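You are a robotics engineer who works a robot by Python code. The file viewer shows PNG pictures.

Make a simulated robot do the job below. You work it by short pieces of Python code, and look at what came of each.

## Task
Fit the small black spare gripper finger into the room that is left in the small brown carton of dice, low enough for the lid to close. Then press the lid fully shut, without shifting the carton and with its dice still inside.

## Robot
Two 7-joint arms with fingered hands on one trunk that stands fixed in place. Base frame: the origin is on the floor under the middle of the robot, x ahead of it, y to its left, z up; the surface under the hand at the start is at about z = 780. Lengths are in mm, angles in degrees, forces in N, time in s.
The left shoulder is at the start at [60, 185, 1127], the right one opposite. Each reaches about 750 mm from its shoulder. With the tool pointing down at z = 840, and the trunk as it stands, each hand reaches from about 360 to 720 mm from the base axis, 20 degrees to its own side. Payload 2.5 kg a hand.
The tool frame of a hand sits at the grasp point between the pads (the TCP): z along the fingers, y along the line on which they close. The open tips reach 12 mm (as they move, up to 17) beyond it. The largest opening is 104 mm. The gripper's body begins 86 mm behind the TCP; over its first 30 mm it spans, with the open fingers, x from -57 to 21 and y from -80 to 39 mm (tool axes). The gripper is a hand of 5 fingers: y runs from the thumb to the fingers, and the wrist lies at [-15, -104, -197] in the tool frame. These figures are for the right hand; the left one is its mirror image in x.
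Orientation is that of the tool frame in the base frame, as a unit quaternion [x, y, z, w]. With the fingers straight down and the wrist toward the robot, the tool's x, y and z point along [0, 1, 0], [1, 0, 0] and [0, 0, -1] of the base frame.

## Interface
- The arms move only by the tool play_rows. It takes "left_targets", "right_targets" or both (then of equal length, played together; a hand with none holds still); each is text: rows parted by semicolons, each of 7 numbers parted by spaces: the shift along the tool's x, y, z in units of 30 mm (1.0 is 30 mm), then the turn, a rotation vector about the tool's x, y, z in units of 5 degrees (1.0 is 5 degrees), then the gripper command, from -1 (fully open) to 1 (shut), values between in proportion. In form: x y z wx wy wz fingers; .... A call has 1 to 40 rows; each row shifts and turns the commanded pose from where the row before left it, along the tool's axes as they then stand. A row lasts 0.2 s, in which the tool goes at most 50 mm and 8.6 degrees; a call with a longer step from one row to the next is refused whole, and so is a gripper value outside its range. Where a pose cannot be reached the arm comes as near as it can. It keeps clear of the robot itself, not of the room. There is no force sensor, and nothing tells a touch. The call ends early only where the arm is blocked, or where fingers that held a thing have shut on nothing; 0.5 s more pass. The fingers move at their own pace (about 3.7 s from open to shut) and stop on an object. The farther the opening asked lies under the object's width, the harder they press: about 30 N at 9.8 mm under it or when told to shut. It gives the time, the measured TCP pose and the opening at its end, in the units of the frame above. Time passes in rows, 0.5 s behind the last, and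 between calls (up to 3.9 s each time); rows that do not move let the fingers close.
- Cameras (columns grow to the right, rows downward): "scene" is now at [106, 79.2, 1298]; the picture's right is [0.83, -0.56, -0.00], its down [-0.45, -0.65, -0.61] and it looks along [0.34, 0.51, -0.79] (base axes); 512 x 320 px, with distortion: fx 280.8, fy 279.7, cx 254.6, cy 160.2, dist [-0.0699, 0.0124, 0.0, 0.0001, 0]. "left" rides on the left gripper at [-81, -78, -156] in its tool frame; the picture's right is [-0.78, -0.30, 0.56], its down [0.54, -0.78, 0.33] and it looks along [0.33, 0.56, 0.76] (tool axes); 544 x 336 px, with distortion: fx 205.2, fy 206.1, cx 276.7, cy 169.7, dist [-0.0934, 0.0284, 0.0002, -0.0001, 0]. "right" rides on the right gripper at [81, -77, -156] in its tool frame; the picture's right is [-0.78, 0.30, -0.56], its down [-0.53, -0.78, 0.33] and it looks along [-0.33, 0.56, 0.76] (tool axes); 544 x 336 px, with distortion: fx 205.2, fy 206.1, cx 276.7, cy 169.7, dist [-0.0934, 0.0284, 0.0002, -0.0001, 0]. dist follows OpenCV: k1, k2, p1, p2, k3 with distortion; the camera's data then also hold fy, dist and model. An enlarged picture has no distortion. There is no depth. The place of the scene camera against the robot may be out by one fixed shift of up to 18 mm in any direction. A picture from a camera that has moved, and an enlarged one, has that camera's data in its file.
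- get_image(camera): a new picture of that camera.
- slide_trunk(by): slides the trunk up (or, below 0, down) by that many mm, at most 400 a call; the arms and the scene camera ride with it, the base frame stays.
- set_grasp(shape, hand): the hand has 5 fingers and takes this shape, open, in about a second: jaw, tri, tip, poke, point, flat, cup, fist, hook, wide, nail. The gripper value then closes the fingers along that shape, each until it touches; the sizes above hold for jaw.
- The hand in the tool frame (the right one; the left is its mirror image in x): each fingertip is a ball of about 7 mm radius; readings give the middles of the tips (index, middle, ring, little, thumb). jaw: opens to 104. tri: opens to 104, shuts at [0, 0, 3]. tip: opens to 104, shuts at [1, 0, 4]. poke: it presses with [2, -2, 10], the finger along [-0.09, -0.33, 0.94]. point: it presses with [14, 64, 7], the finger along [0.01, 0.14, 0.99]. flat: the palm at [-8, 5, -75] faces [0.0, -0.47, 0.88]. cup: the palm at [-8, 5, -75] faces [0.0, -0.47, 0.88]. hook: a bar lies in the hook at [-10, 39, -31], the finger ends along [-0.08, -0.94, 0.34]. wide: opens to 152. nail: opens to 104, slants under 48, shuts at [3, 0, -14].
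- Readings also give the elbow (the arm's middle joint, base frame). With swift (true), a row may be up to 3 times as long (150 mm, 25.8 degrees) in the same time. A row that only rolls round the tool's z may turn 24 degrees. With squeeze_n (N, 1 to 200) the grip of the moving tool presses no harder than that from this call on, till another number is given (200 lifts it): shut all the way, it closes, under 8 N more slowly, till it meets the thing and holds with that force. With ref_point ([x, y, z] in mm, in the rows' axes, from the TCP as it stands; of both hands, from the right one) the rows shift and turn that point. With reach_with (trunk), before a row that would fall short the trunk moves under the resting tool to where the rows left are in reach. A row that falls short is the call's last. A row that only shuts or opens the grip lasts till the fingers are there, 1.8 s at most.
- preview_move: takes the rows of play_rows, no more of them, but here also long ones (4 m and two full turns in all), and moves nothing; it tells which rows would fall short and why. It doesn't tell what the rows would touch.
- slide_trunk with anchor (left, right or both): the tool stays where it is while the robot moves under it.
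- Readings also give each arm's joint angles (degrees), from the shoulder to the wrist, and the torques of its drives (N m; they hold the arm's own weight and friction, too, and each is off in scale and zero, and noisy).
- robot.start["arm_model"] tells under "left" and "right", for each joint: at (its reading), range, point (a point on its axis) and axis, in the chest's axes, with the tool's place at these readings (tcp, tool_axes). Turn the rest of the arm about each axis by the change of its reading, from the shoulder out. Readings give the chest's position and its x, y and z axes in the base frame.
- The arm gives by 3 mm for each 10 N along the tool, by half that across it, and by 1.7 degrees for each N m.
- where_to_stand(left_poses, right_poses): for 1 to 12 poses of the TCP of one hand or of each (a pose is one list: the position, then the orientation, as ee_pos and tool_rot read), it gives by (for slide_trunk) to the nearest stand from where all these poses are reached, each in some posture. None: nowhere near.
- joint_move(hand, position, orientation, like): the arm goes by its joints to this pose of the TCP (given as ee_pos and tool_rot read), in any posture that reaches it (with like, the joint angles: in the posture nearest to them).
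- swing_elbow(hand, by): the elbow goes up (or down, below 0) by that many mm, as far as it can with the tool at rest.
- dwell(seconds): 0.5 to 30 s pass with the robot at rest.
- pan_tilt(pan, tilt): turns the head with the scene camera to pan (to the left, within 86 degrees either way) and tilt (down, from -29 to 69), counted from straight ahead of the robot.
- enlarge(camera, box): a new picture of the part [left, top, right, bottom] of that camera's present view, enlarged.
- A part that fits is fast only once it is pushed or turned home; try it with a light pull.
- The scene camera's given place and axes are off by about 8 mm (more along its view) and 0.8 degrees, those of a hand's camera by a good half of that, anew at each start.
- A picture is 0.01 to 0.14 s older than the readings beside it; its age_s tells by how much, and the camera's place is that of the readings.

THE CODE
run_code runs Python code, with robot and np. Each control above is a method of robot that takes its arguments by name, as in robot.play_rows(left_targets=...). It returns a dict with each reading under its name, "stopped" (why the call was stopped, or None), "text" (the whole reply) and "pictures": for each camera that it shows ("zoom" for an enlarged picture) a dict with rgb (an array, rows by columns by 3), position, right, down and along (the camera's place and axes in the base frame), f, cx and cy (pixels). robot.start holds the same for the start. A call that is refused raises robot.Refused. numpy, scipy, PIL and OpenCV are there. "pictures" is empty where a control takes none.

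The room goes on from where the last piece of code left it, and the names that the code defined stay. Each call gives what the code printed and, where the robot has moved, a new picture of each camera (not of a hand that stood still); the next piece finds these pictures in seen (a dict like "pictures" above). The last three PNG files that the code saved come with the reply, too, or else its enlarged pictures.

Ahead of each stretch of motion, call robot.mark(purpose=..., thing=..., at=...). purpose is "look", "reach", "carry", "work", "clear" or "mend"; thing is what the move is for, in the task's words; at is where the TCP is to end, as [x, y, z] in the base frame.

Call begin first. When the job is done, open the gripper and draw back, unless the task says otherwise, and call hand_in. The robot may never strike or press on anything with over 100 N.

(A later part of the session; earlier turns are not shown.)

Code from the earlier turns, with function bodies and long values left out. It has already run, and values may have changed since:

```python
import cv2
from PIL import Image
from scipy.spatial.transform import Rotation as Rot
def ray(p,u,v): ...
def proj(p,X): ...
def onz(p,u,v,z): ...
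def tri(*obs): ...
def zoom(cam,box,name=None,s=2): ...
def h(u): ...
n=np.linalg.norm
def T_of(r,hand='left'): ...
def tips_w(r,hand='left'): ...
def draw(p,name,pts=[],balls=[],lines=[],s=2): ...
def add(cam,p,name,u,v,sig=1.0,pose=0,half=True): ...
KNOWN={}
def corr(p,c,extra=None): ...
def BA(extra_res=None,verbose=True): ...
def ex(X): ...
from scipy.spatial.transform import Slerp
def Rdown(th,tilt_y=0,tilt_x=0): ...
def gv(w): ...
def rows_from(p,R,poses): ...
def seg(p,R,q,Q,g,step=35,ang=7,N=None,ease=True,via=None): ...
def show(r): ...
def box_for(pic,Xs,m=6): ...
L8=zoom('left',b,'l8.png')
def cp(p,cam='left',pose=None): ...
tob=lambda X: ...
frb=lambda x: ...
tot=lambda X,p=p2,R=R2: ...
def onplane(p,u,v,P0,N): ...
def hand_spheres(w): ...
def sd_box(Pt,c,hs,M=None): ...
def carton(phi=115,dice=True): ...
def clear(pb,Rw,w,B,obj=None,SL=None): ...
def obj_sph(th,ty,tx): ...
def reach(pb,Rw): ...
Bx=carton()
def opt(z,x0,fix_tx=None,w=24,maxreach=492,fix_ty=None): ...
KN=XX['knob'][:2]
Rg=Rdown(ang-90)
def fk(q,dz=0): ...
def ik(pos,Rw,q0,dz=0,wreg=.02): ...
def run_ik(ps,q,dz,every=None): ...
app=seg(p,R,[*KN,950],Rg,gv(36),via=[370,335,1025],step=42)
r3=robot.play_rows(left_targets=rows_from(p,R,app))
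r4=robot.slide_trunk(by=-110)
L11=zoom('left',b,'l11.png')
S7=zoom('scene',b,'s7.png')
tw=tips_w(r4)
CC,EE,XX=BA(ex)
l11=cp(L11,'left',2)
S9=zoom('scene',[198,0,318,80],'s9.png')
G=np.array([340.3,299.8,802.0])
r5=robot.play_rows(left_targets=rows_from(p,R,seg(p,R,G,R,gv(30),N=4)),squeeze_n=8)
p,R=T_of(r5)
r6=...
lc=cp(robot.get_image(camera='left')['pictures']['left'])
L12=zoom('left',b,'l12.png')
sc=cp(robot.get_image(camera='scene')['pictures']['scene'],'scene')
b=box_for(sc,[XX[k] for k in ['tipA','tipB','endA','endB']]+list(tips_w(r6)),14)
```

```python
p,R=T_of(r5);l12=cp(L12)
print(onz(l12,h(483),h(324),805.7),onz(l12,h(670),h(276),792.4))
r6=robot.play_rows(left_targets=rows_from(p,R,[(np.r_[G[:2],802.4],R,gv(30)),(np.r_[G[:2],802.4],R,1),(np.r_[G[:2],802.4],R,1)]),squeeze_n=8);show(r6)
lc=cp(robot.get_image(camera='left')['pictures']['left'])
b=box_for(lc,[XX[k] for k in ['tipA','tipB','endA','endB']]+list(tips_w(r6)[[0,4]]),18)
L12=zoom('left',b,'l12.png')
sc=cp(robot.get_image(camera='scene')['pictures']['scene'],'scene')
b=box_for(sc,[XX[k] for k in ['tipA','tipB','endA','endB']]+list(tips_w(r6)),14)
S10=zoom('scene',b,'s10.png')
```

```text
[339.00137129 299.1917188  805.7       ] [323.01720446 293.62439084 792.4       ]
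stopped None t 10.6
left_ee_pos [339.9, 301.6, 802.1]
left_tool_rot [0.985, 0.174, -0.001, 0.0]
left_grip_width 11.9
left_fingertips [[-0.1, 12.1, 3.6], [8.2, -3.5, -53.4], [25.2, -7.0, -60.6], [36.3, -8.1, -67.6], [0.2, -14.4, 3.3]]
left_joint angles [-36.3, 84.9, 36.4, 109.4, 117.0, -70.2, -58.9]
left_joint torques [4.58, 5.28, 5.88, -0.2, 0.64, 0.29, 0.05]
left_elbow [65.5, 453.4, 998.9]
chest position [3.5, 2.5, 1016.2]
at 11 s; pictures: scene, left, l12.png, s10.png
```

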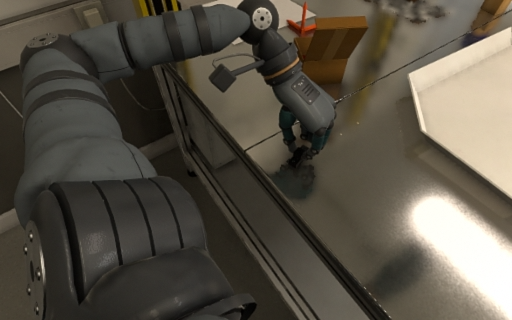

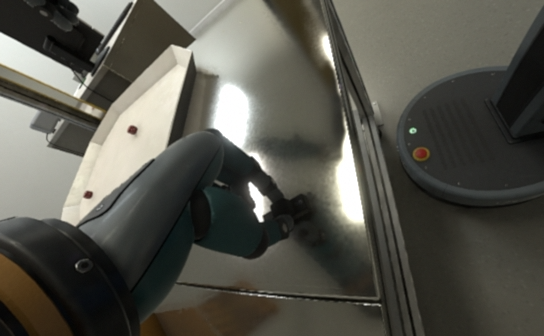

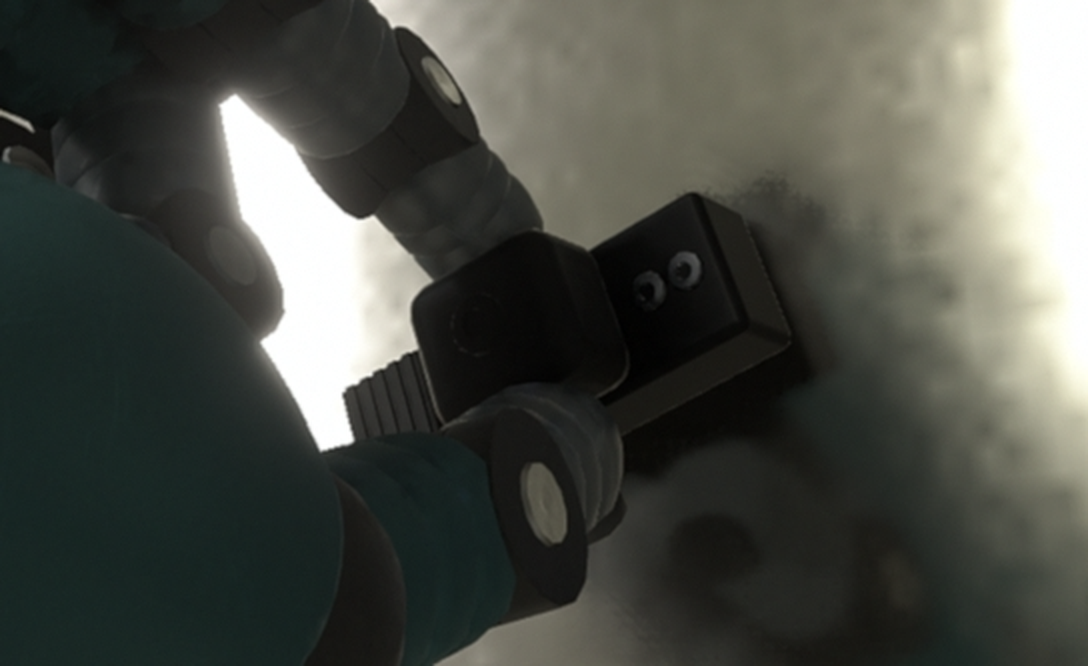

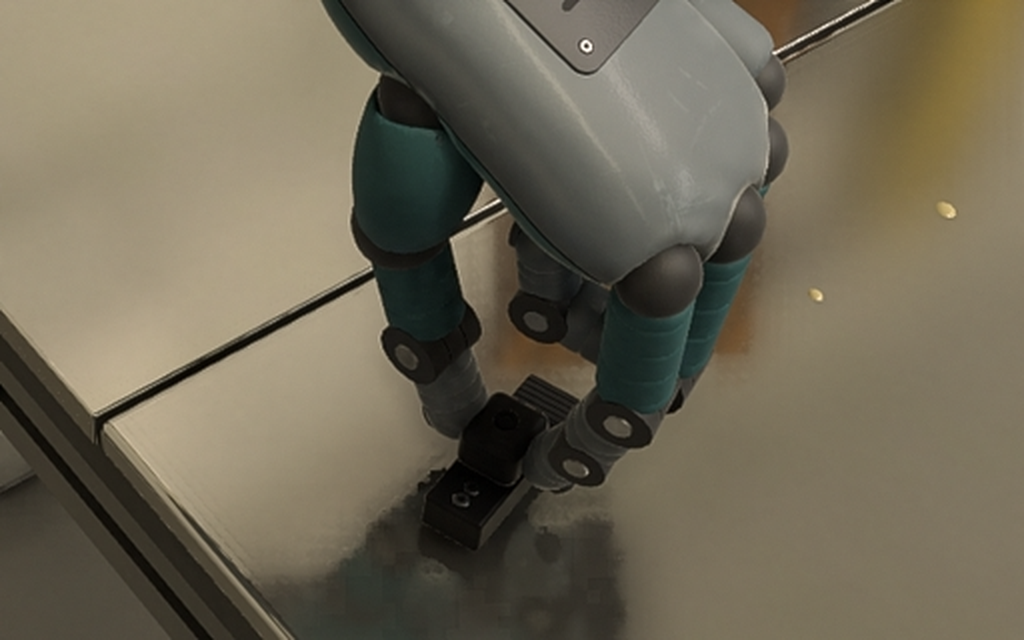

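```python
ZT=781.2;ZR=XX['B'][2]
U=XX['C']-XX['B'];U[2]=0;U/=n(U);V=np.array([-U[1],U[0],0]);O=np.r_[XX['B'][:2],ZT];MB=np.stack([U,V,[0,0,1]],1)
p,R=T_of(r6);pG,RG=p.copy(),R.copy()
l12=cp(L12);s10=cp(S10,'scene',2)
for nm,a,b in [('ixDIP',(441,80),(576,468)),('miDIP',(231,255),(535,320)),('thIP',(545,504),(406,357)),('s2',(685,270),(461,499))]:
    X,e=tri((l12,h(a[0]),h(a[1])),(s10,h(b[0]),h(b[1])));print(nm,tot(X,p,R),e)
print('ixPIP',tot(onplane(s10,h(617),h(427),p-R[:,0]*12,R[:,0]),p,R),'thMCP',tot(onplane(s10,h(395),h(222),p,R[:,0]),p,R),'ixMCP',tot(onplane(s10,h(659),h(282),p-R[:,0]*9,R[:,0]),p,R))
def bez(Ps,Ra,Rb,g,N,r0_=0,r1_=1):
    Ps=np.array(Ps,float);ts=np.linspace(0,1,400)
    from scipy.special import comb
    k=len(Ps)-1;Cv=sum(comb(k,i)*((1-ts)**(k-i)*ts**i)[:,None]*Ps[i] for i in range(k+1))
    s=np.r_[0,np.cumsum(n(np.diff(Cv,axis=0),axis=1))];s/=s[-1];sl=Slerp([0,1],Rot.from_matrix([Ra,Rb]));out=[]
    for i in range(1,N+1):
        t=i/N;t=.35*t+.65*(3*t*t-2*t**3)
        out.append((np.array([np.interp(t,s,Cv[:,j]) for j in range(3)]),sl(np.clip((t-r0_)/(r1_-r0_),0,1)).as_matrix(),g))
    return out
Rp=Rdown(10,0,8)
carry=bez([p,p+[0,0,130],frb([-150,75,135]),frb([40,38,100])],R,Rp,1,16,.03,1)
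ob=obj_sph(0,0,0)
prev=p;pR=R
for a,Q,g in carry:
    c=clear(tob(a),Q,14,Bx,ob);k=min(c,key=lambda k:c[k][0]);print(tob(a).round(0),round(n(a-prev)),round(np.degrees(Rot.from_matrix(pR.T@Q).magnitude()),1),k,c[k]);prev=a;pR=Q
print(robot.preview_move(left_targets=rows_from(p,R,carry+seg(carry[-1][0],Rp,frb([40,38,22]),Rp,1,N=4)))['text'])
```

```text
ixDIP [-8.5 21.7 -9.8] [0.2, 0.2]
miDIP [  2.7   0.8 -36.4] [0.2, 0.2]
thIP [ -7.8 -24.6 -16.6] [0.1, 0.1]
s2 [-17.6  -0.8   9.4] [0.1, 0.1]
ixPIP [-12.   29.5 -33.7] thMCP [  0.  -35.4 -48.1] ixMCP [ -9.   29.4 -76.8]
[ -49. -203.   32.] 11 0.0 lid (np.float64(99.2), 'palmB0')
[ -50. -199.   48.] 16 3.4 lid (np.float64(97.0), 'palmB0')
[ -53. -190.   66.] 20 4.5 lid (np.float64(94.0), 'palmB0')
[ -58. -174.   83.] 24 5.3 lid (np.float64(85.5), 'palmB0')
[ -64. -152.   98.] 27 5.9 lid (np.float64(66.9), 'li2')
[ -69. -126.  109.] 29 6.4 lid (np.float64(46.0), 'li2')
[-74. -97. 118.] 31 6.7 lid (np.float64(35.9), 'ri2')
[-76. -66. 123.] 31 6.8 lid (np.float64(31.4), 'mi2')
[-74. -35. 125.] 31 6.8 lid (np.float64(25.6), 'ix1')
[-66.  -5. 124.] 31 6.7 flap (np.float64(24.3), 'ix2')
[-51.  19. 120.] 29 6.4 flap (np.float64(38.0), 'ix2')
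[-29.  34. 115.] 27 5.9 lid (np.float64(29.2), 'obj')
[ -7.  41. 109.] 24 5.3 w_u0 (np.float64(21.7), 'obj')
[ 13.  41. 105.] 21 4.5 w_u0 (np.float64(17.2), 'obj')
[ 29.  40. 102.] 16 3.5 w_u0 (np.float64(19.0), 'obj')
[ 40.  38. 100.] 11 2.4 lid (np.float64(19.1), 'obj')
every row is in reach
left fingertips at the last pose, as now bent (base frame): [[542.0, 475.0, 798.0], [534.0, 484.0, 856.0], [528.0, 499.0, 865.0], [526.0, 510.0, 871.0], [517.0, 472.0, 802.0]]
at 11 s; pictures: scene
```

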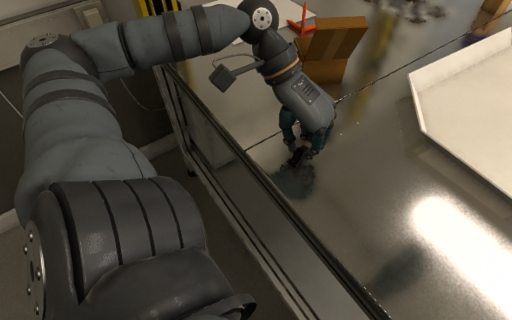

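```python
robot.mark(purpose='carry',thing='small black spare gripper finger',at=frb([40,38,23]).round(0).tolist())
carry=bez([p,p+[0,0,130],frb([-165,75,135]),frb([41,39,100])],R,Rp,1,16,.03,1)
r7=robot.play_rows(left_targets=rows_from(p,R,carry));show(r7)
p,R=T_of(r7);print(tob(p),np.degrees(Rot.from_matrix(Rp.T@R).as_rotvec()))
lc=cp(robot.get_image(camera='left')['pictures']['left'])
XX['D']=frb([97,98.5,64.5])
b=box_for(lc,[XX[k] for k in ['A','B','C','D','B0']],8)
L13=zoom('left',b,'l13.png')
sc=cp(robot.get_image(camera='scene')['pictures']['scene'],'scene')
S11=zoom('scene',[255,0,395,88],'s11.png')
```

```text
stopped None t 14.8
left_ee_pos [531.4, 473.6, 881.5]
left_tool_rot [0.644, 0.762, -0.056, -0.042]
left_grip_width 10.9
left_fingertips [[-0.1, 12.1, 3.6], [8.3, -2.3, -58.4], [25.5, -3.8, -66.4], [36.6, -6.4, -70.0], [-0.6, -13.9, 2.8]]
left_joint angles [-56.9, 124.5, 43.2, 50.4, 117.7, -58.7, -3.9]
left_joint torques [10.02, 3.95, 4.38, -2.18, 0.04, 0.59, 0.07]
left_elbow [207.1, 402.2, 1096.4]
chest position [4.7, 2.5, 1017.9]
[ 40.85066073  37.56086389 100.3       ] [ 0.01496269 -0.40866931  0.43384143]
at 15 s; pictures: scene, left, l13.png, s11.png
```

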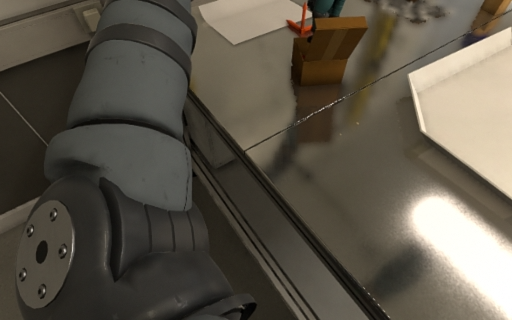

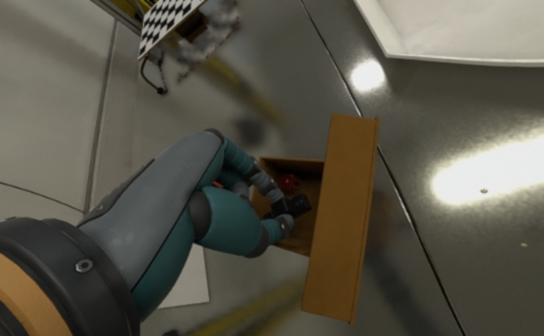

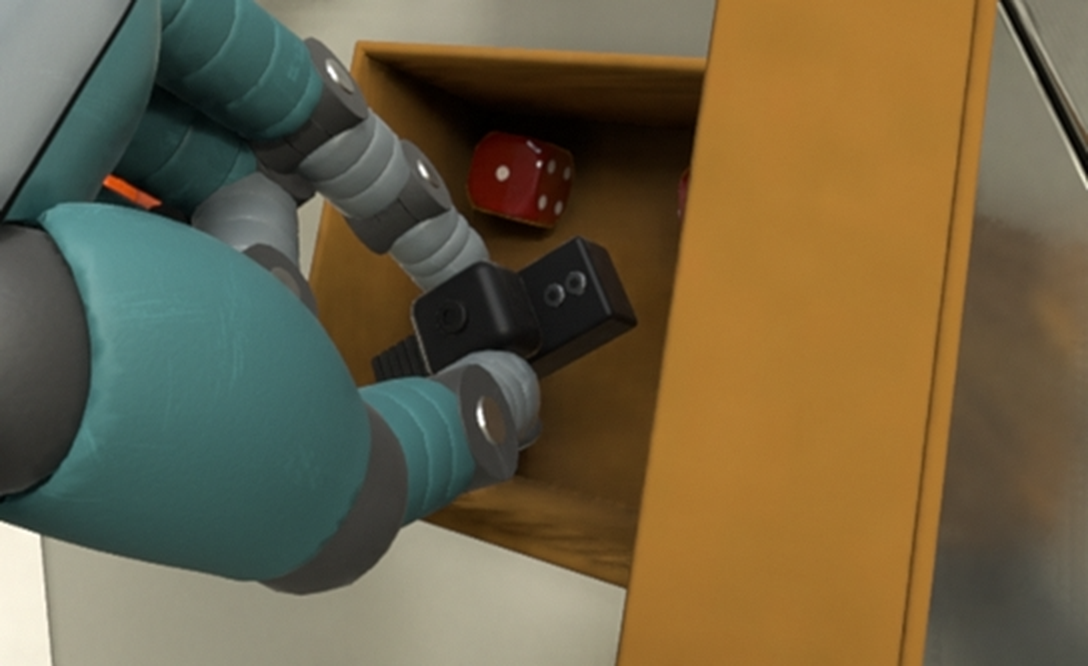

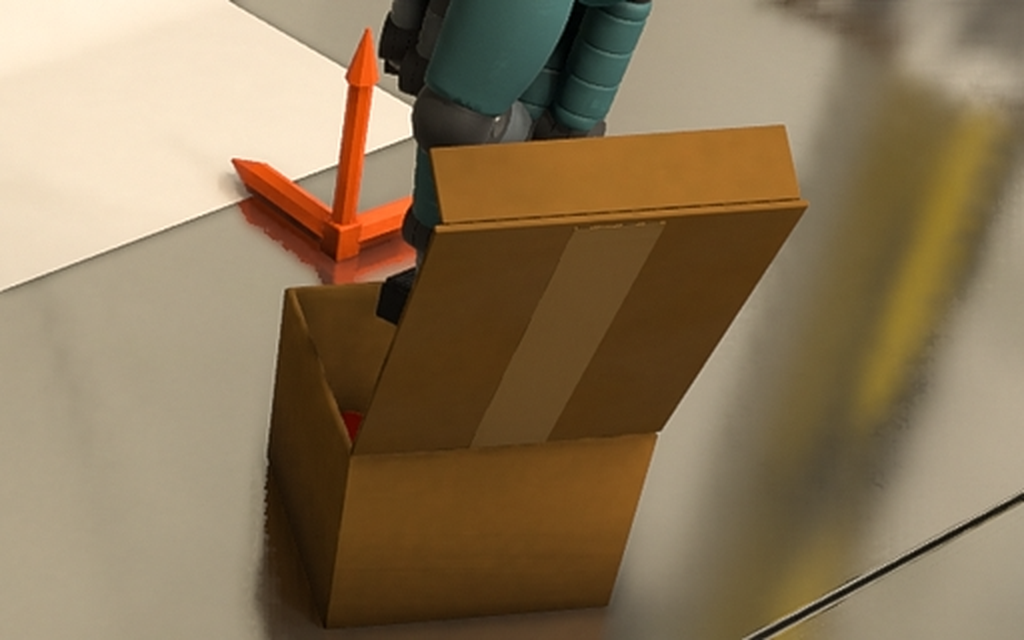

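```python
robot.mark(purpose='look',thing='small brown carton of dice',at=p.round(0).tolist())
r8=robot.pan_tilt(pan=40,tilt=32)
p,R=T_of(r8);print(p)
sc=cp(robot.get_image(camera='scene')['pictures']['scene'],'scene')
b=box_for(sc,[XX['B0'],XX['C0'],p+R@[15,-104,-197],p+R@[-90,-90,-170]],25)
S12=zoom('scene',b,'s12.png')
b=box_for(sc,[XX['LL'],XX['LR'],p+R@[15,-104,-197],p+R@[-90,-90,-170]],10)
S13=zoom('scene',b,'s13.png')
L14=zoom('left',[290,105,400,330],'l14.png')
```

```text
[531.3 473.6 881.4]
at 16 s; pictures: scene, s12.png, s13.png, l14.png
```

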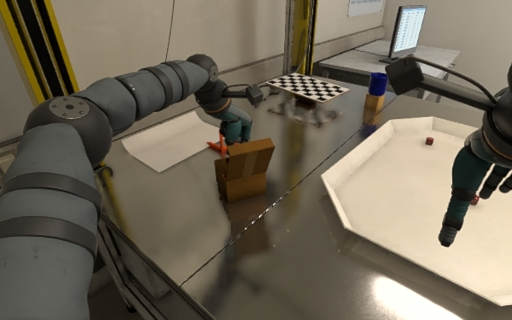

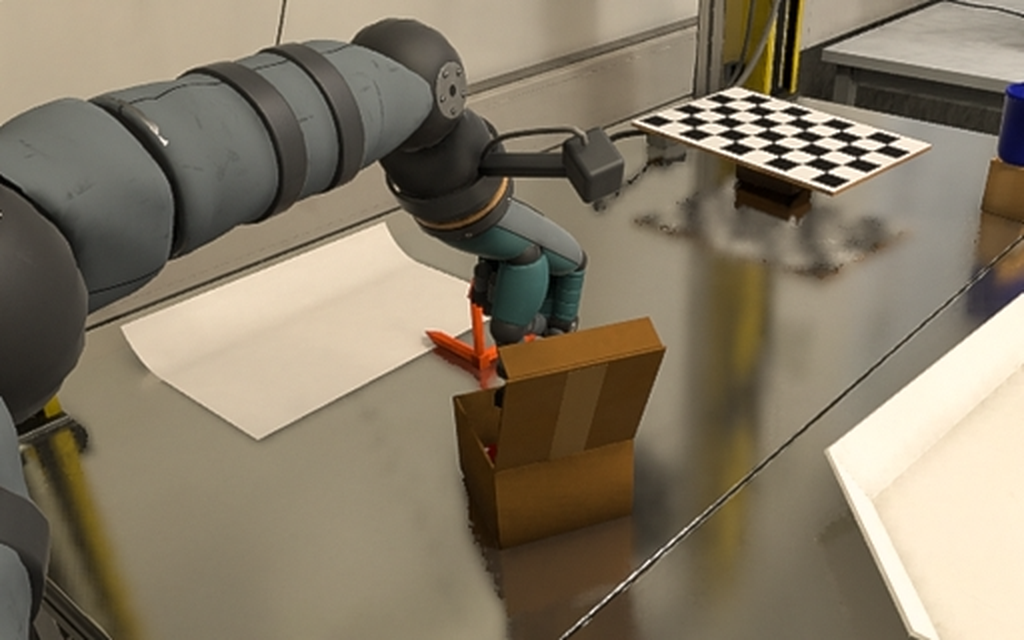

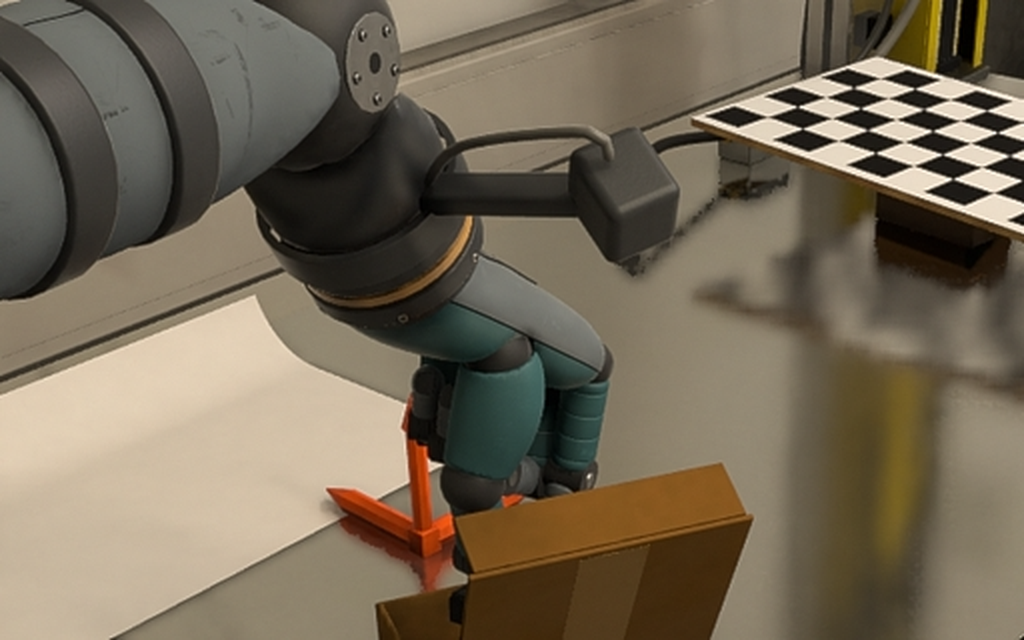

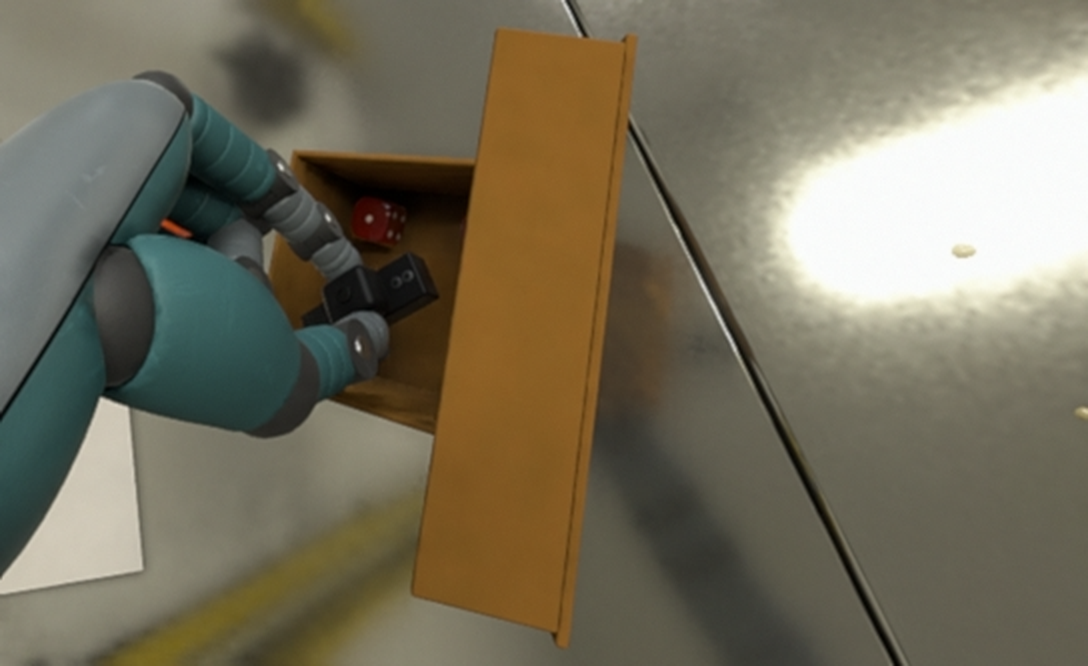

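```python
for k,uv in {'FR':(497,28),'LR':(637,35),'LL':(569,647),'FL':(411,595),'cr1':(963,251)}.items(): add('left',L14,k,*uv,1,pose=3)
add('left',L13,'D',356,41,1.5,pose=3);add('left',L8,'D',222,237,1.5,pose=1)
add('left',L13,'d1',502,174,1,pose=3);add('left',L8,'d1',408,312,1,pose=1)
for k,uv in {'A':(286,288),'B':(351,456),'B0':(326,628),'C':(658,433),'C0':(609,604),'LL':(436,226),'LR':(808,203),'FL':(430,149),'FR':(784,125)}.items(): add('scene',S11,k,*uv,1,pose=3)
CC,EE,XX=BA(ex,verbose=False)
for k in ['A','B','C','D','B0','LL','LR','FL','FR','d1']: print(k,tob(XX[k]).round(1))
print(CC,EE[('left',3)].round(2))
def intool(pic,r):
    p,R=T_of(r);q=dict(pic);q['position']=R.T@(pic['position']-p)
    for k in('right','down','along'): q[k]=R.T@pic[k]
    return q
a9=intool(cp(S9,'scene',2),r4);a13=intool(cp(S13,'scene'),r8);al13=intool(cp(L13),r7)
for nm,a,b in [('housing',(218,420),(625,195)),('br ring',(550,315),(432,193)),('br h',(315,388),(575,195))]:
    print(nm,tri((a9,h(a[0]),h(a[1])),(a13,h(b[0]),h(b[1]))))
print('s2',onplane(al13,h(575),h(282),np.array([0,0,9.4]),np.array([0,0,1.])),'knob',onplane(al13,h(450),h(316),np.array([0,0,-3.6]),np.array([0,0,1.])))
print('ixPIP',onplane(al13,h(340),h(78),np.array([-12,0,0]),np.array([1.,0,0])),'thIP',onplane(al13,h(490),h(420),np.array([-8.3,0,0]),np.array([1.,0,0])))
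def hand_spheres(w):
    a=(w-11)/2
    ch=[[(0,12.1+a,3.6,7),(-.5,21.7+.9*a,-10,9.5),(-2.5,29.5+.72*a,-34,11),(-8,29.5,-77,11.5)],
        [(8.3,-2.3,-58,7),(10,-1,-40,9.5),(11,25+.45*a,-33,11),(12,32,-77,11.5)],
        [(25,-4,-66,7),(27,-3,-48,9),(31,22+.4*a,-38,10.5),(32,27,-80,11)],
        [(36.5,-6.4,-70,6),(39,-4,-55,8),(45,14+.3*a,-50,10),(48,20,-86,10)],
        [(0,-14-.93*a,3,8),(0,-24.6-.88*a,-17,10.5),(0,-35.4-.38*a,-48.5,12),(0,-35-.2*a,-72,17),(-8,-30,-95,14)],
        [(-5,20,-88,17),(0,-35,-115,20)],[(42,15,-90,16),(32,-35,-115,20)],
        [(15,-55,-133,34),(15,-70,-153,39),(15,-104,-197,34)],
        [(-86,-86,-167,20),(-70,-83,-165,8),(-20,-74,-157,8)]]
    S=[];lab=[]
    for nm,c in zip(['ix','mi','ri','li','th','palmA','palmB','wrist','cam'],ch):
        for j,(s,e) in enumerate(zip(c[:-1],c[1:])):
            for t in np.linspace(0,1,9): S.append(np.array(s)*(1-t)+np.array(e)*t);lab.append(nm+str(j))
    return np.array(S),lab
def overlay(pic,S,name,s=2):
    im=np.array(Image.fromarray(pic['rgb']).resize((pic['rgb'].shape[1]*s,pic['rgb'].shape[0]*s),Image.LANCZOS))
    for X in S:
        d=(X[:3]-pic['position'])@pic['along']
        if d<40: continue
        c=(proj(pic,X[:3])[0]+.5)*s-.5
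        cv2.circle(im,(int(c[0]*16),int(c[1]*16)),int(X[3]*pic['f']/d*s*16),(255,255,0),1,cv2.LINE_AA,4)
    Image.fromarray(im).save(name)
S,lab=hand_spheres(11);idx=[i for i in range(len(S)) if i%9 in (0,8)]
overlay(a13,S[idx],'o1.png');overlay(intool(cp(S10,'scene',2),r6),S[idx],'o2.png');overlay(intool(cp(S11,'scene',3),r7),S[idx],'o3.png')
```

```text
A [ 1.  99.5 64.2]
B [ 0.4  0.5 64.5]
C [97.6  0.5 64.5]
D [97.3 98.4 66.2]
B0 [ 0.6  0.8 -0.3]
LL [ -0.6 -43.9 159.7]
LR [ 96.6 -44.4 159.6]
FL [  1.2 -22.6 169.1]
FR [ 95.4 -22.8 168.9]
d1 [75.6 77.5 25.7]
{'scene': array([-9.64642364, -5.79249755,  4.30130692, -0.69692477, -0.10416253,
        0.38447746]), 'left': array([ 0.54072644, -0.0458883 ,  3.60921433, -0.03811747, -0.29237855,
        0.08719714]), 'right': array([-1.44870269, -0.61384156,  2.0588624 ,  0.21644958, -0.03710271,
        0.03131204])} [ 0.39  0.27  0.22 -0.04  0.09 -0.01]
housing (array([ -87.2,  -83.8, -173.6]), [0.6, 0.6])
br ring (array([ -16.3,  -73.7, -160.8]), [1.0, 1.0])
br h (array([ -69.2,  -80.5, -170.5]), [0.2, 0.2])
s2 [-17.03650773   1.37588457   9.4       ] knob [ 0.8077927   1.58625709 -3.6       ]
ixPIP [-12.          28.93091862 -36.86185489] thIP [ -8.3        -23.16204121 -18.988372  ]
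at 16 s; pictures: o1.png, o2.png, o3.png
```

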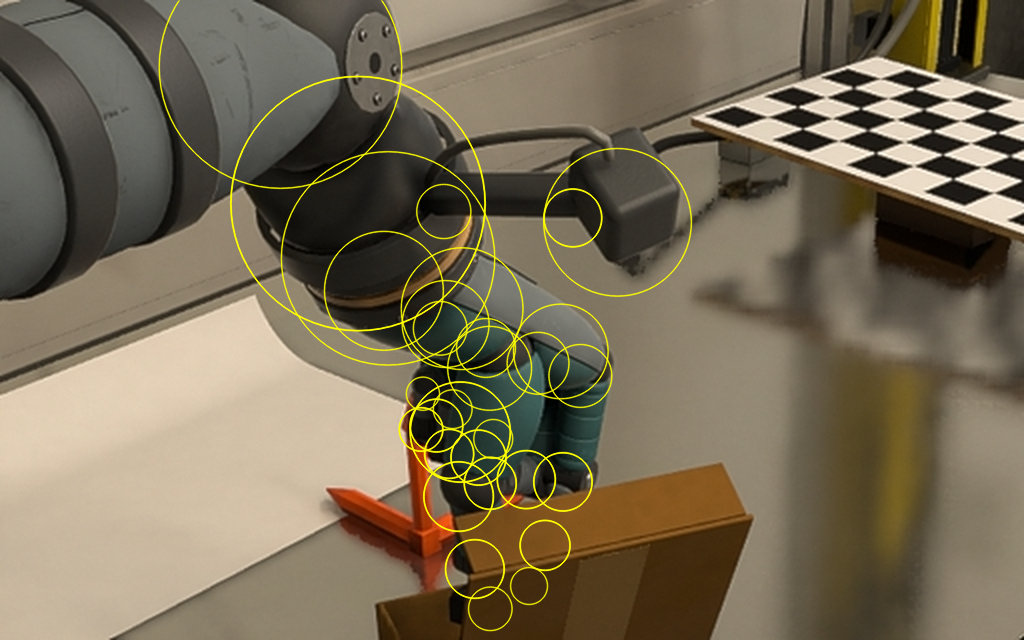

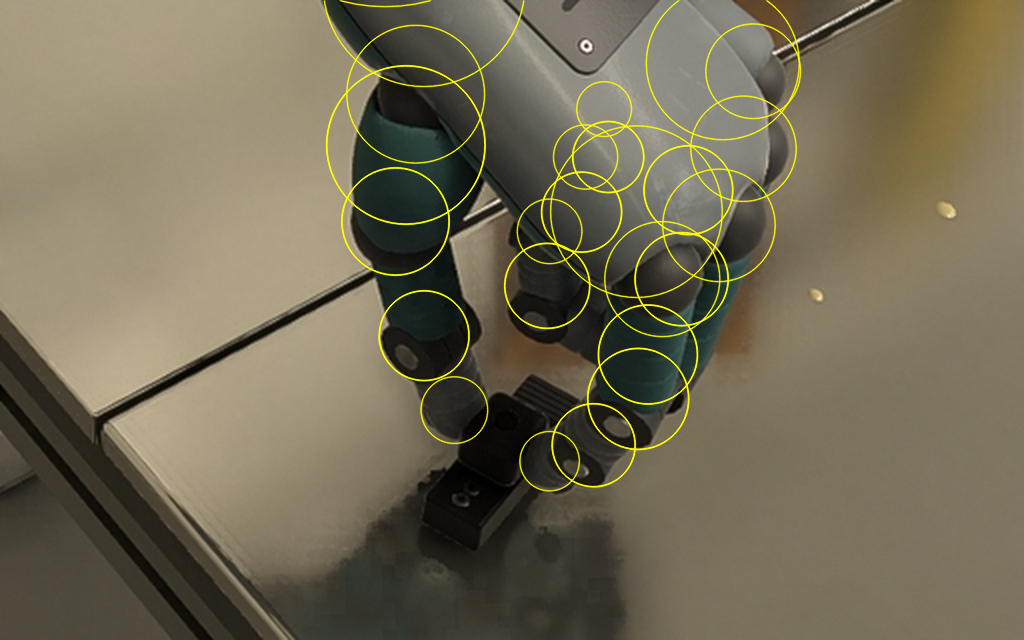

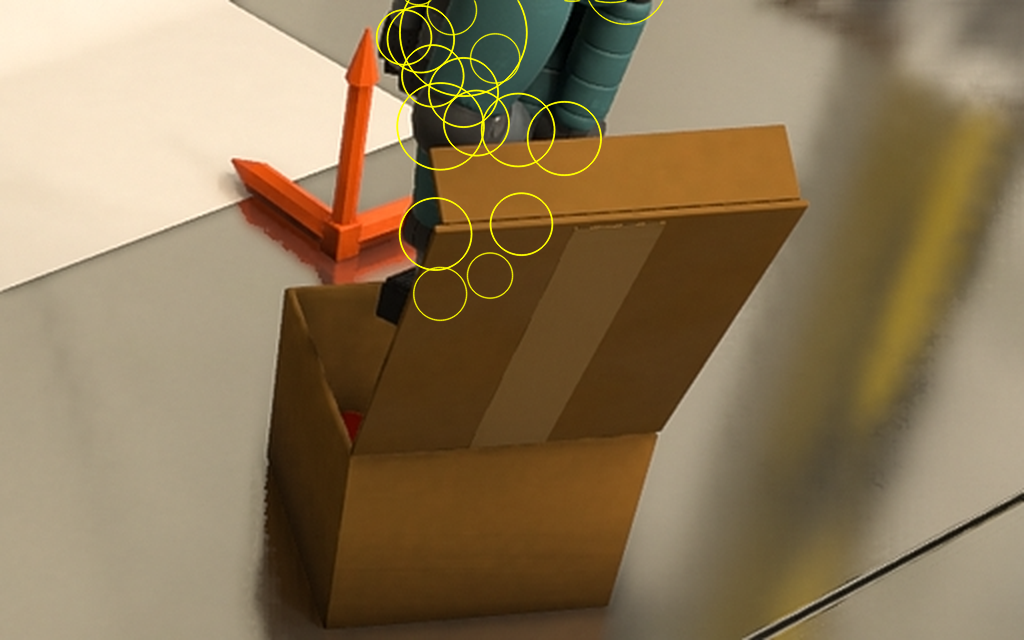

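```python
_hs=hand_spheres
def hand_spheres(w):
    S,lab=_hs(w)
    for i,l in enumerate(lab):
        if l.startswith('cam'): S[i,2]-=4
    return S,lab
OB=np.array([(x,y,z,1.) for x in np.linspace(-21.5,24,7) for y in(-7,7) for z in (11,19.5)])
def obj_sph(*a): return OB
for x0 in ([41,38,10,0,8],[42,36,18,-2,8]):
    print(*opt(24.5,x0,w=21,maxreach=490))
print(*opt(24.5,[41,38,10,0,8],w=21,fix_tx=8,fix_ty=0))
for z in (24.5,35,50,65,80): print(z,{k:(float(a),b) for k,(a,b) in clear(np.array([39,36,z]),Rp,11,Bx,OB).items() if a<14})
```

```text
[44.3 40.  -2.3  3.3  5.2] 490 {'w_u0': (3.8, 'th1'), 'w_u1': (4.2, 'ix2'), 'w_v0': (11.1, 'th1'), 'w_v1': (4.7, 'li1'), 'lid': (11.2, 'th1'), 'flap': (8.3, 'wrist0'), 'die0': (5.1, 'obj'), 'die1': (8.3, 'ix0'), 'die2': (4.5, 'obj')}
[44.4 39.7 -2.8  3.3  5.1] 490 {'w_u0': (3.7, 'th1'), 'w_u1': (4.1, 'ix2'), 'w_v0': (11.0, 'th1'), 'w_v1': (4.9, 'li1'), 'lid': (11.1, 'th1'), 'flap': (8.5, 'wrist0'), 'die0': (5.5, 'obj'), 'die1': (8.8, 'ix0'), 'die2': (4.5, 'obj')}
[41.4 36.2  6.2  0.   8. ] 492 {'w_u0': (4.2, 'th1'), 'w_u1': (8.6, 'ix2'), 'w_v0': (6.8, 'th1'), 'w_v1': (2.8, 'li1'), 'lid': (7.0, 'th1'), 'flap': (8.9, 'wrist0'), 'die0': (6.4, 'obj'), 'die1': (7.4, 'ix0'), 'die2': (5.1, 'obj')}
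24.5 {'w_u0': (4.9, 'th1'), 'w_v0': (6.7, 'th1'), 'w_v1': (4.3, 'li1'), 'lid': (6.7, 'th1'), 'flap': (6.1, 'wrist0'), 'die0': (7.2, 'obj'), 'die1': (10.3, 'ix0'), 'die2': (6.6, 'obj')}
35 {'w_u0': (6.9, 'th1'), 'w_v0': (8.3, 'th1'), 'w_v1': (9.6, 'ri1'), 'lid': (8.4, 'th1'), 'flap': (10.7, 'wrist0'), 'die0': (7.2, 'obj'), 'die2': (6.6, 'obj')}
50 {'w_u0': (9.9, 'th0'), 'w_v0': (10.1, 'obj'), 'lid': (10.8, 'th0'), 'die0': (9.6, 'obj'), 'die2': (9.3, 'obj')}
65 {'w_u0': (13.7, 'obj'), 'w_v0': (10.1, 'obj')}
80 {'w_u0': (13.7, 'obj'), 'w_v0': (10.1, 'obj'), 'lid': (10.9, 'obj')}
at 16 s; pictures: none, as the robot has not moved
```

```python
p,R=T_of(r8);Rp=Rdown(6.5,.7,7.5);TG=np.array([41,36.5,25.0])
robot.mark(purpose='carry',thing='small black spare gripper finger',at=frb(TG).round(0).tolist())
d1=seg(p,R,frb([*TG[:2],48]),Rp,1,N=4)
print(robot.preview_move(left_targets=rows_from(p,R,d1+[(frb(TG),Rp,1)]))['text'][:60])
r9=robot.play_rows(left_targets=rows_from(p,R,d1));show(r9)
p,R=T_of(r9);print(tob(p),np.degrees(Rot.from_matrix(Rp.T@R).as_rotvec()))
r10=r9
if r9['stopped'] is None and n(tob(p)[:2]-TG[:2])<3.5 and r9['left_grip_width']>8:
    q=frb(np.r_[(TG[:2]*.7+tob(p)[:2]*.3),TG[2]])
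    r10=robot.play_rows(left_targets=rows_from(p,R,seg(p,R,q,R,1,N=4)));show(r10)
    p,R=T_of(r10);print(tob(p),np.degrees(Rot.from_matrix(Rp.T@R).as_rotvec()))
for w in (11,22): print({k:(float(a),b) for k,(a,b) in clear(tob(p),R,w,Bx,OB).items()})
sc=cp(robot.get_image(camera='scene')['pictures']['scene'],'scene')
SB=box_for(sc,[XX[k] for k in ['A','B0','C0','FL','FR','LR']],14)
S14=zoom('scene',SB);draw(cp(S14,'scene'),'s14.png',pts=[XX[k] for k in ['A','B','C','B0','C0','FL','FR','LR','LL']])
```

```text
every row is in reach
left fingertips at the last pose, as n
stopped None t 17.3
left_ee_pos [531.2, 474.4, 829.4]
left_tool_rot [0.662, 0.746, -0.044, -0.049]
left_grip_width 10.8
left_fingertips [[-0.1, 12.1, 3.6], [8.3, -2.3, -58.4], [25.5, -3.8, -66.4], [36.6, -6.4, -70.0], [-0.6, -13.9, 2.8]]
left_joint angles [-60.8, 123.1, 39.2, 54.6, 120.1, -49.6, -6.6]
left_joint torques [10.07, 3.34, 4.25, -2.5, -0.04, 0.66, 0.06]
left_elbow [207.1, 407.5, 1083.2]
chest position [4.0, 3.6, 1017.0]
[40.30212472 38.17658155 48.2       ] [ 0.01187936  0.10888519 -0.3812756 ]
stopped None t 18.5
left_ee_pos [531.9, 472.1, 806.3]
left_tool_rot [0.662, 0.746, -0.044, -0.049]
left_grip_width 9.7
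left_fingertips [[0.0, 12.9, 5.7], [8.3, -2.3, -58.4], [25.5, -3.8, -66.4], [36.6, -6.4, -70.0], [-1.4, -13.5, 3.2]]
left_joint angles [-62.3, 124.0, 35.4, 55.2, 123.7, -45.1, -7.4]
left_joint torques [9.22, 3.97, 4.23, -2.96, 0.13, 0.5, 0.03]
left_elbow [209.7, 402.9, 1078.8]
chest position [5.0, 2.3, 1015.2]
[41.98987924 36.46442365 25.1       ] [ 0.01187936  0.10888519 -0.3812756 ]
{'w_u0': (7.1, 'th1'), 'w_u1': (10.3, 'ix2'), 'w_v0': (7.7, 'th1'), 'w_v1': (5.0, 'li1'), 'lid': (7.6, 'th1'), 'flap': (6.2, 'wrist0'), 'die0': (6.0, 'obj'), 'die1': (10.2, 'ix0'), 'die2': (4.4, 'obj')}
{'w_u0': (4.7, 'th1'), 'w_u1': (8.0, 'ix2'), 'w_v0': (6.0, 'th1'), 'w_v1': (4.1, 'li1'), 'lid': (6.1, 'th1'), 'flap': (6.2, 'wrist0'), 'die0': (6.0, 'obj'), 'die1': (7.1, 'ix0'), 'die2': (4.4, 'obj')}
at 18 s; pictures: scene, left, s14.png
```

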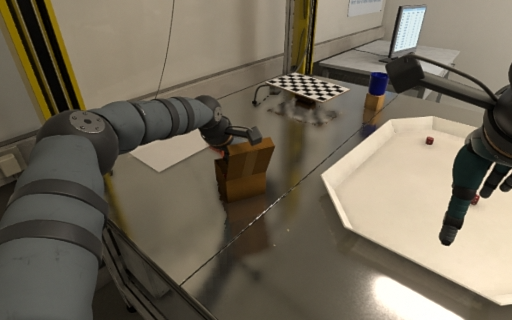

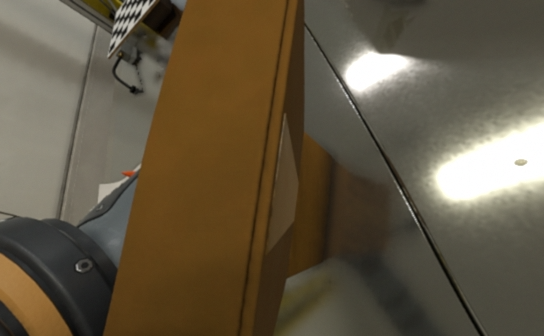

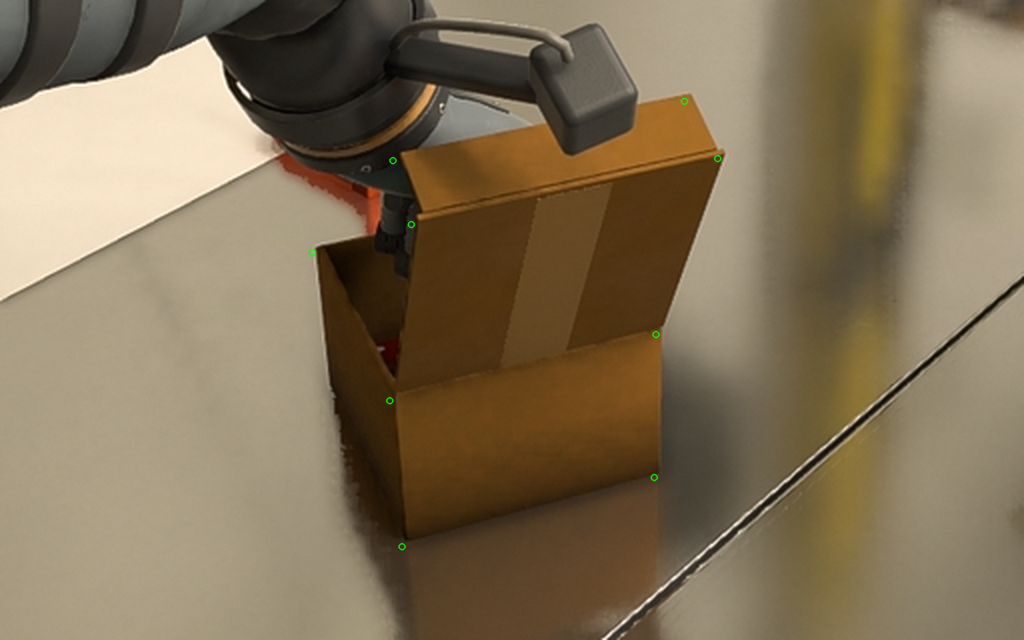

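```python
ks=['A','B','C','B0','C0','FL','FR','LR','LL']
s12=cp(S12,'scene');s14=cp(S14,'scene')
# warp S12 into the view of S14 at the carton's distance
def warp(a,b,P0):
    Hh,Ww=b['rgb'].shape[:2];uu,vv=np.meshgrid(np.arange(Ww*2),np.arange(Hh*2))
    d=((h(uu)-b['cx'])/b['f'])[...,None]*b['right']+((h(vv)-b['cy'])/b['f'])[...,None]*b['down']+b['along']
    X=b['position']+d*((P0-b['position'])@b['along'])
    q=proj(a,X.reshape(-1,3)).reshape(Hh*2,Ww*2,2).astype(np.float32)
    return cv2.remap(a['rgb'],q[...,0],q[...,1],cv2.INTER_CUBIC)
wa=warp(s12,s14,XX['B']);wb=warp(s14,s14,XX['B'])
Image.fromarray(((wa.astype(int)+wb)//2).astype(np.uint8)).save('blend.png')
```

```text
at 18 s; pictures: blend.png
```

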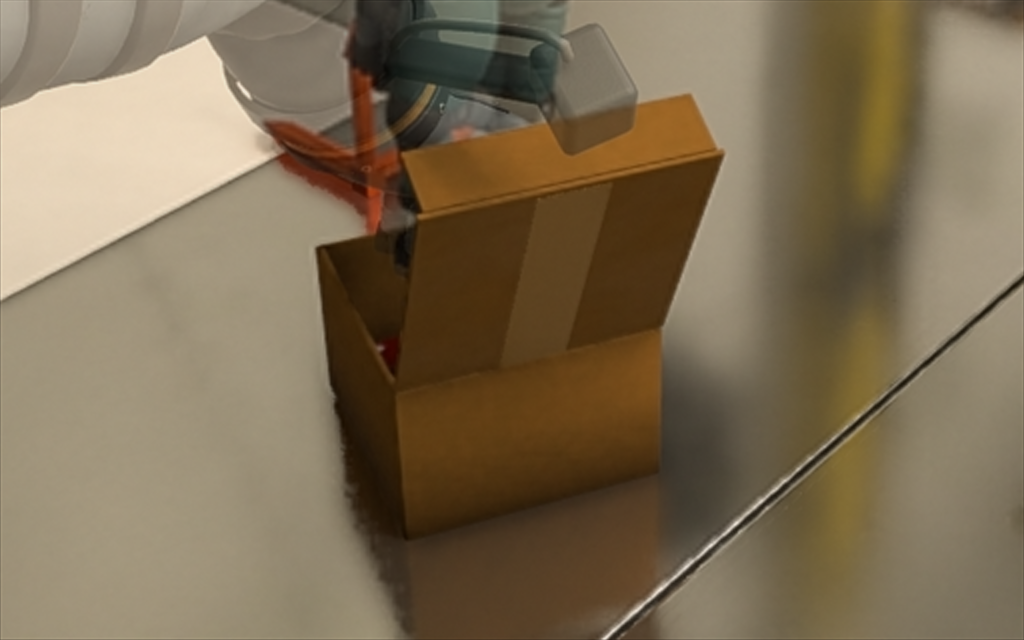

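```python
p,R=T_of(r10)
up=frb([42,40,120])
robot.mark(purpose='clear',thing='small black spare gripper finger',at=up.round(0).tolist())
g=gv(22)
r11=robot.play_rows(left_targets='0 0 0 0 0 0 %.3f'%g);show(r11)
p,R=T_of(r11);r12=r11
if r11['left_grip_width']>17.5:
    ps=[(p+[0,0,6],R,g),(p+[0,0,18],R,g),(p+[0,0,38],R,g)]
    ps+=seg(ps[-1][0],R,up,R,g,N=3,ease=False)
    r12=robot.play_rows(left_targets=rows_from(p,R,ps));show(r12)
lc=cp(robot.get_image(camera='left')['pictures']['left'])
L15=zoom('left',box_for(lc,[XX[k] for k in ['A','B','C','D','B0']],4),'l15.png')
S15=zoom('scene',SB,'s15.png')
wb2=warp(cp(S15,'scene'),s14,XX['B']);Image.fromarray(((wb2.astype(int)+wb)//2).astype(np.uint8)).save('blend.png')
```

```text
stopped None t 20.0
left_ee_pos [532.2, 473.6, 807.1]
left_tool_rot [0.662, 0.746, -0.044, -0.049]
left_grip_width 23.5
left_fingertips [[0.2, 18.5, 3.6], [8.0, -3.8, -48.0], [24.9, -7.0, -56.4], [36.7, -8.5, -63.8], [-0.1, -19.2, 3.0]]
left_joint angles [-62.3, 124.0, 35.3, 55.2, 123.7, -45.1, -7.3]
left_joint torques [9.92, 3.19, 4.44, -2.84, 0.06, 0.54, 0.05]
left_elbow [209.7, 402.9, 1078.8]
chest position [5.2, 2.4, 1015.2]
stopped None t 21.7
left_ee_pos [531.9, 475.1, 899.2]
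left_tool_rot [0.662, 0.746, -0.044, -0.049]
left_grip_width 23.4
left_fingertips [[0.2, 18.5, 3.6], [8.0, -3.8, -48.0], [24.4, -7.6, -55.0], [36.2, -8.3, -62.6], [-0.1, -19.2, 3.0]]
left_joint angles [-52.6, 127.1, 36.9, 48.8, 123.6, -59.3, -9.2]
left_joint torques [9.19, 5.17, 4.41, -3.03, 0.12, 0.56, 0.03]
left_elbow [208.6, 393.2, 1107.2]
chest position [5.2, 2.3, 1015.2]
at 22 s; pictures: scene, left, l15.png, s15.png, blend.png
```

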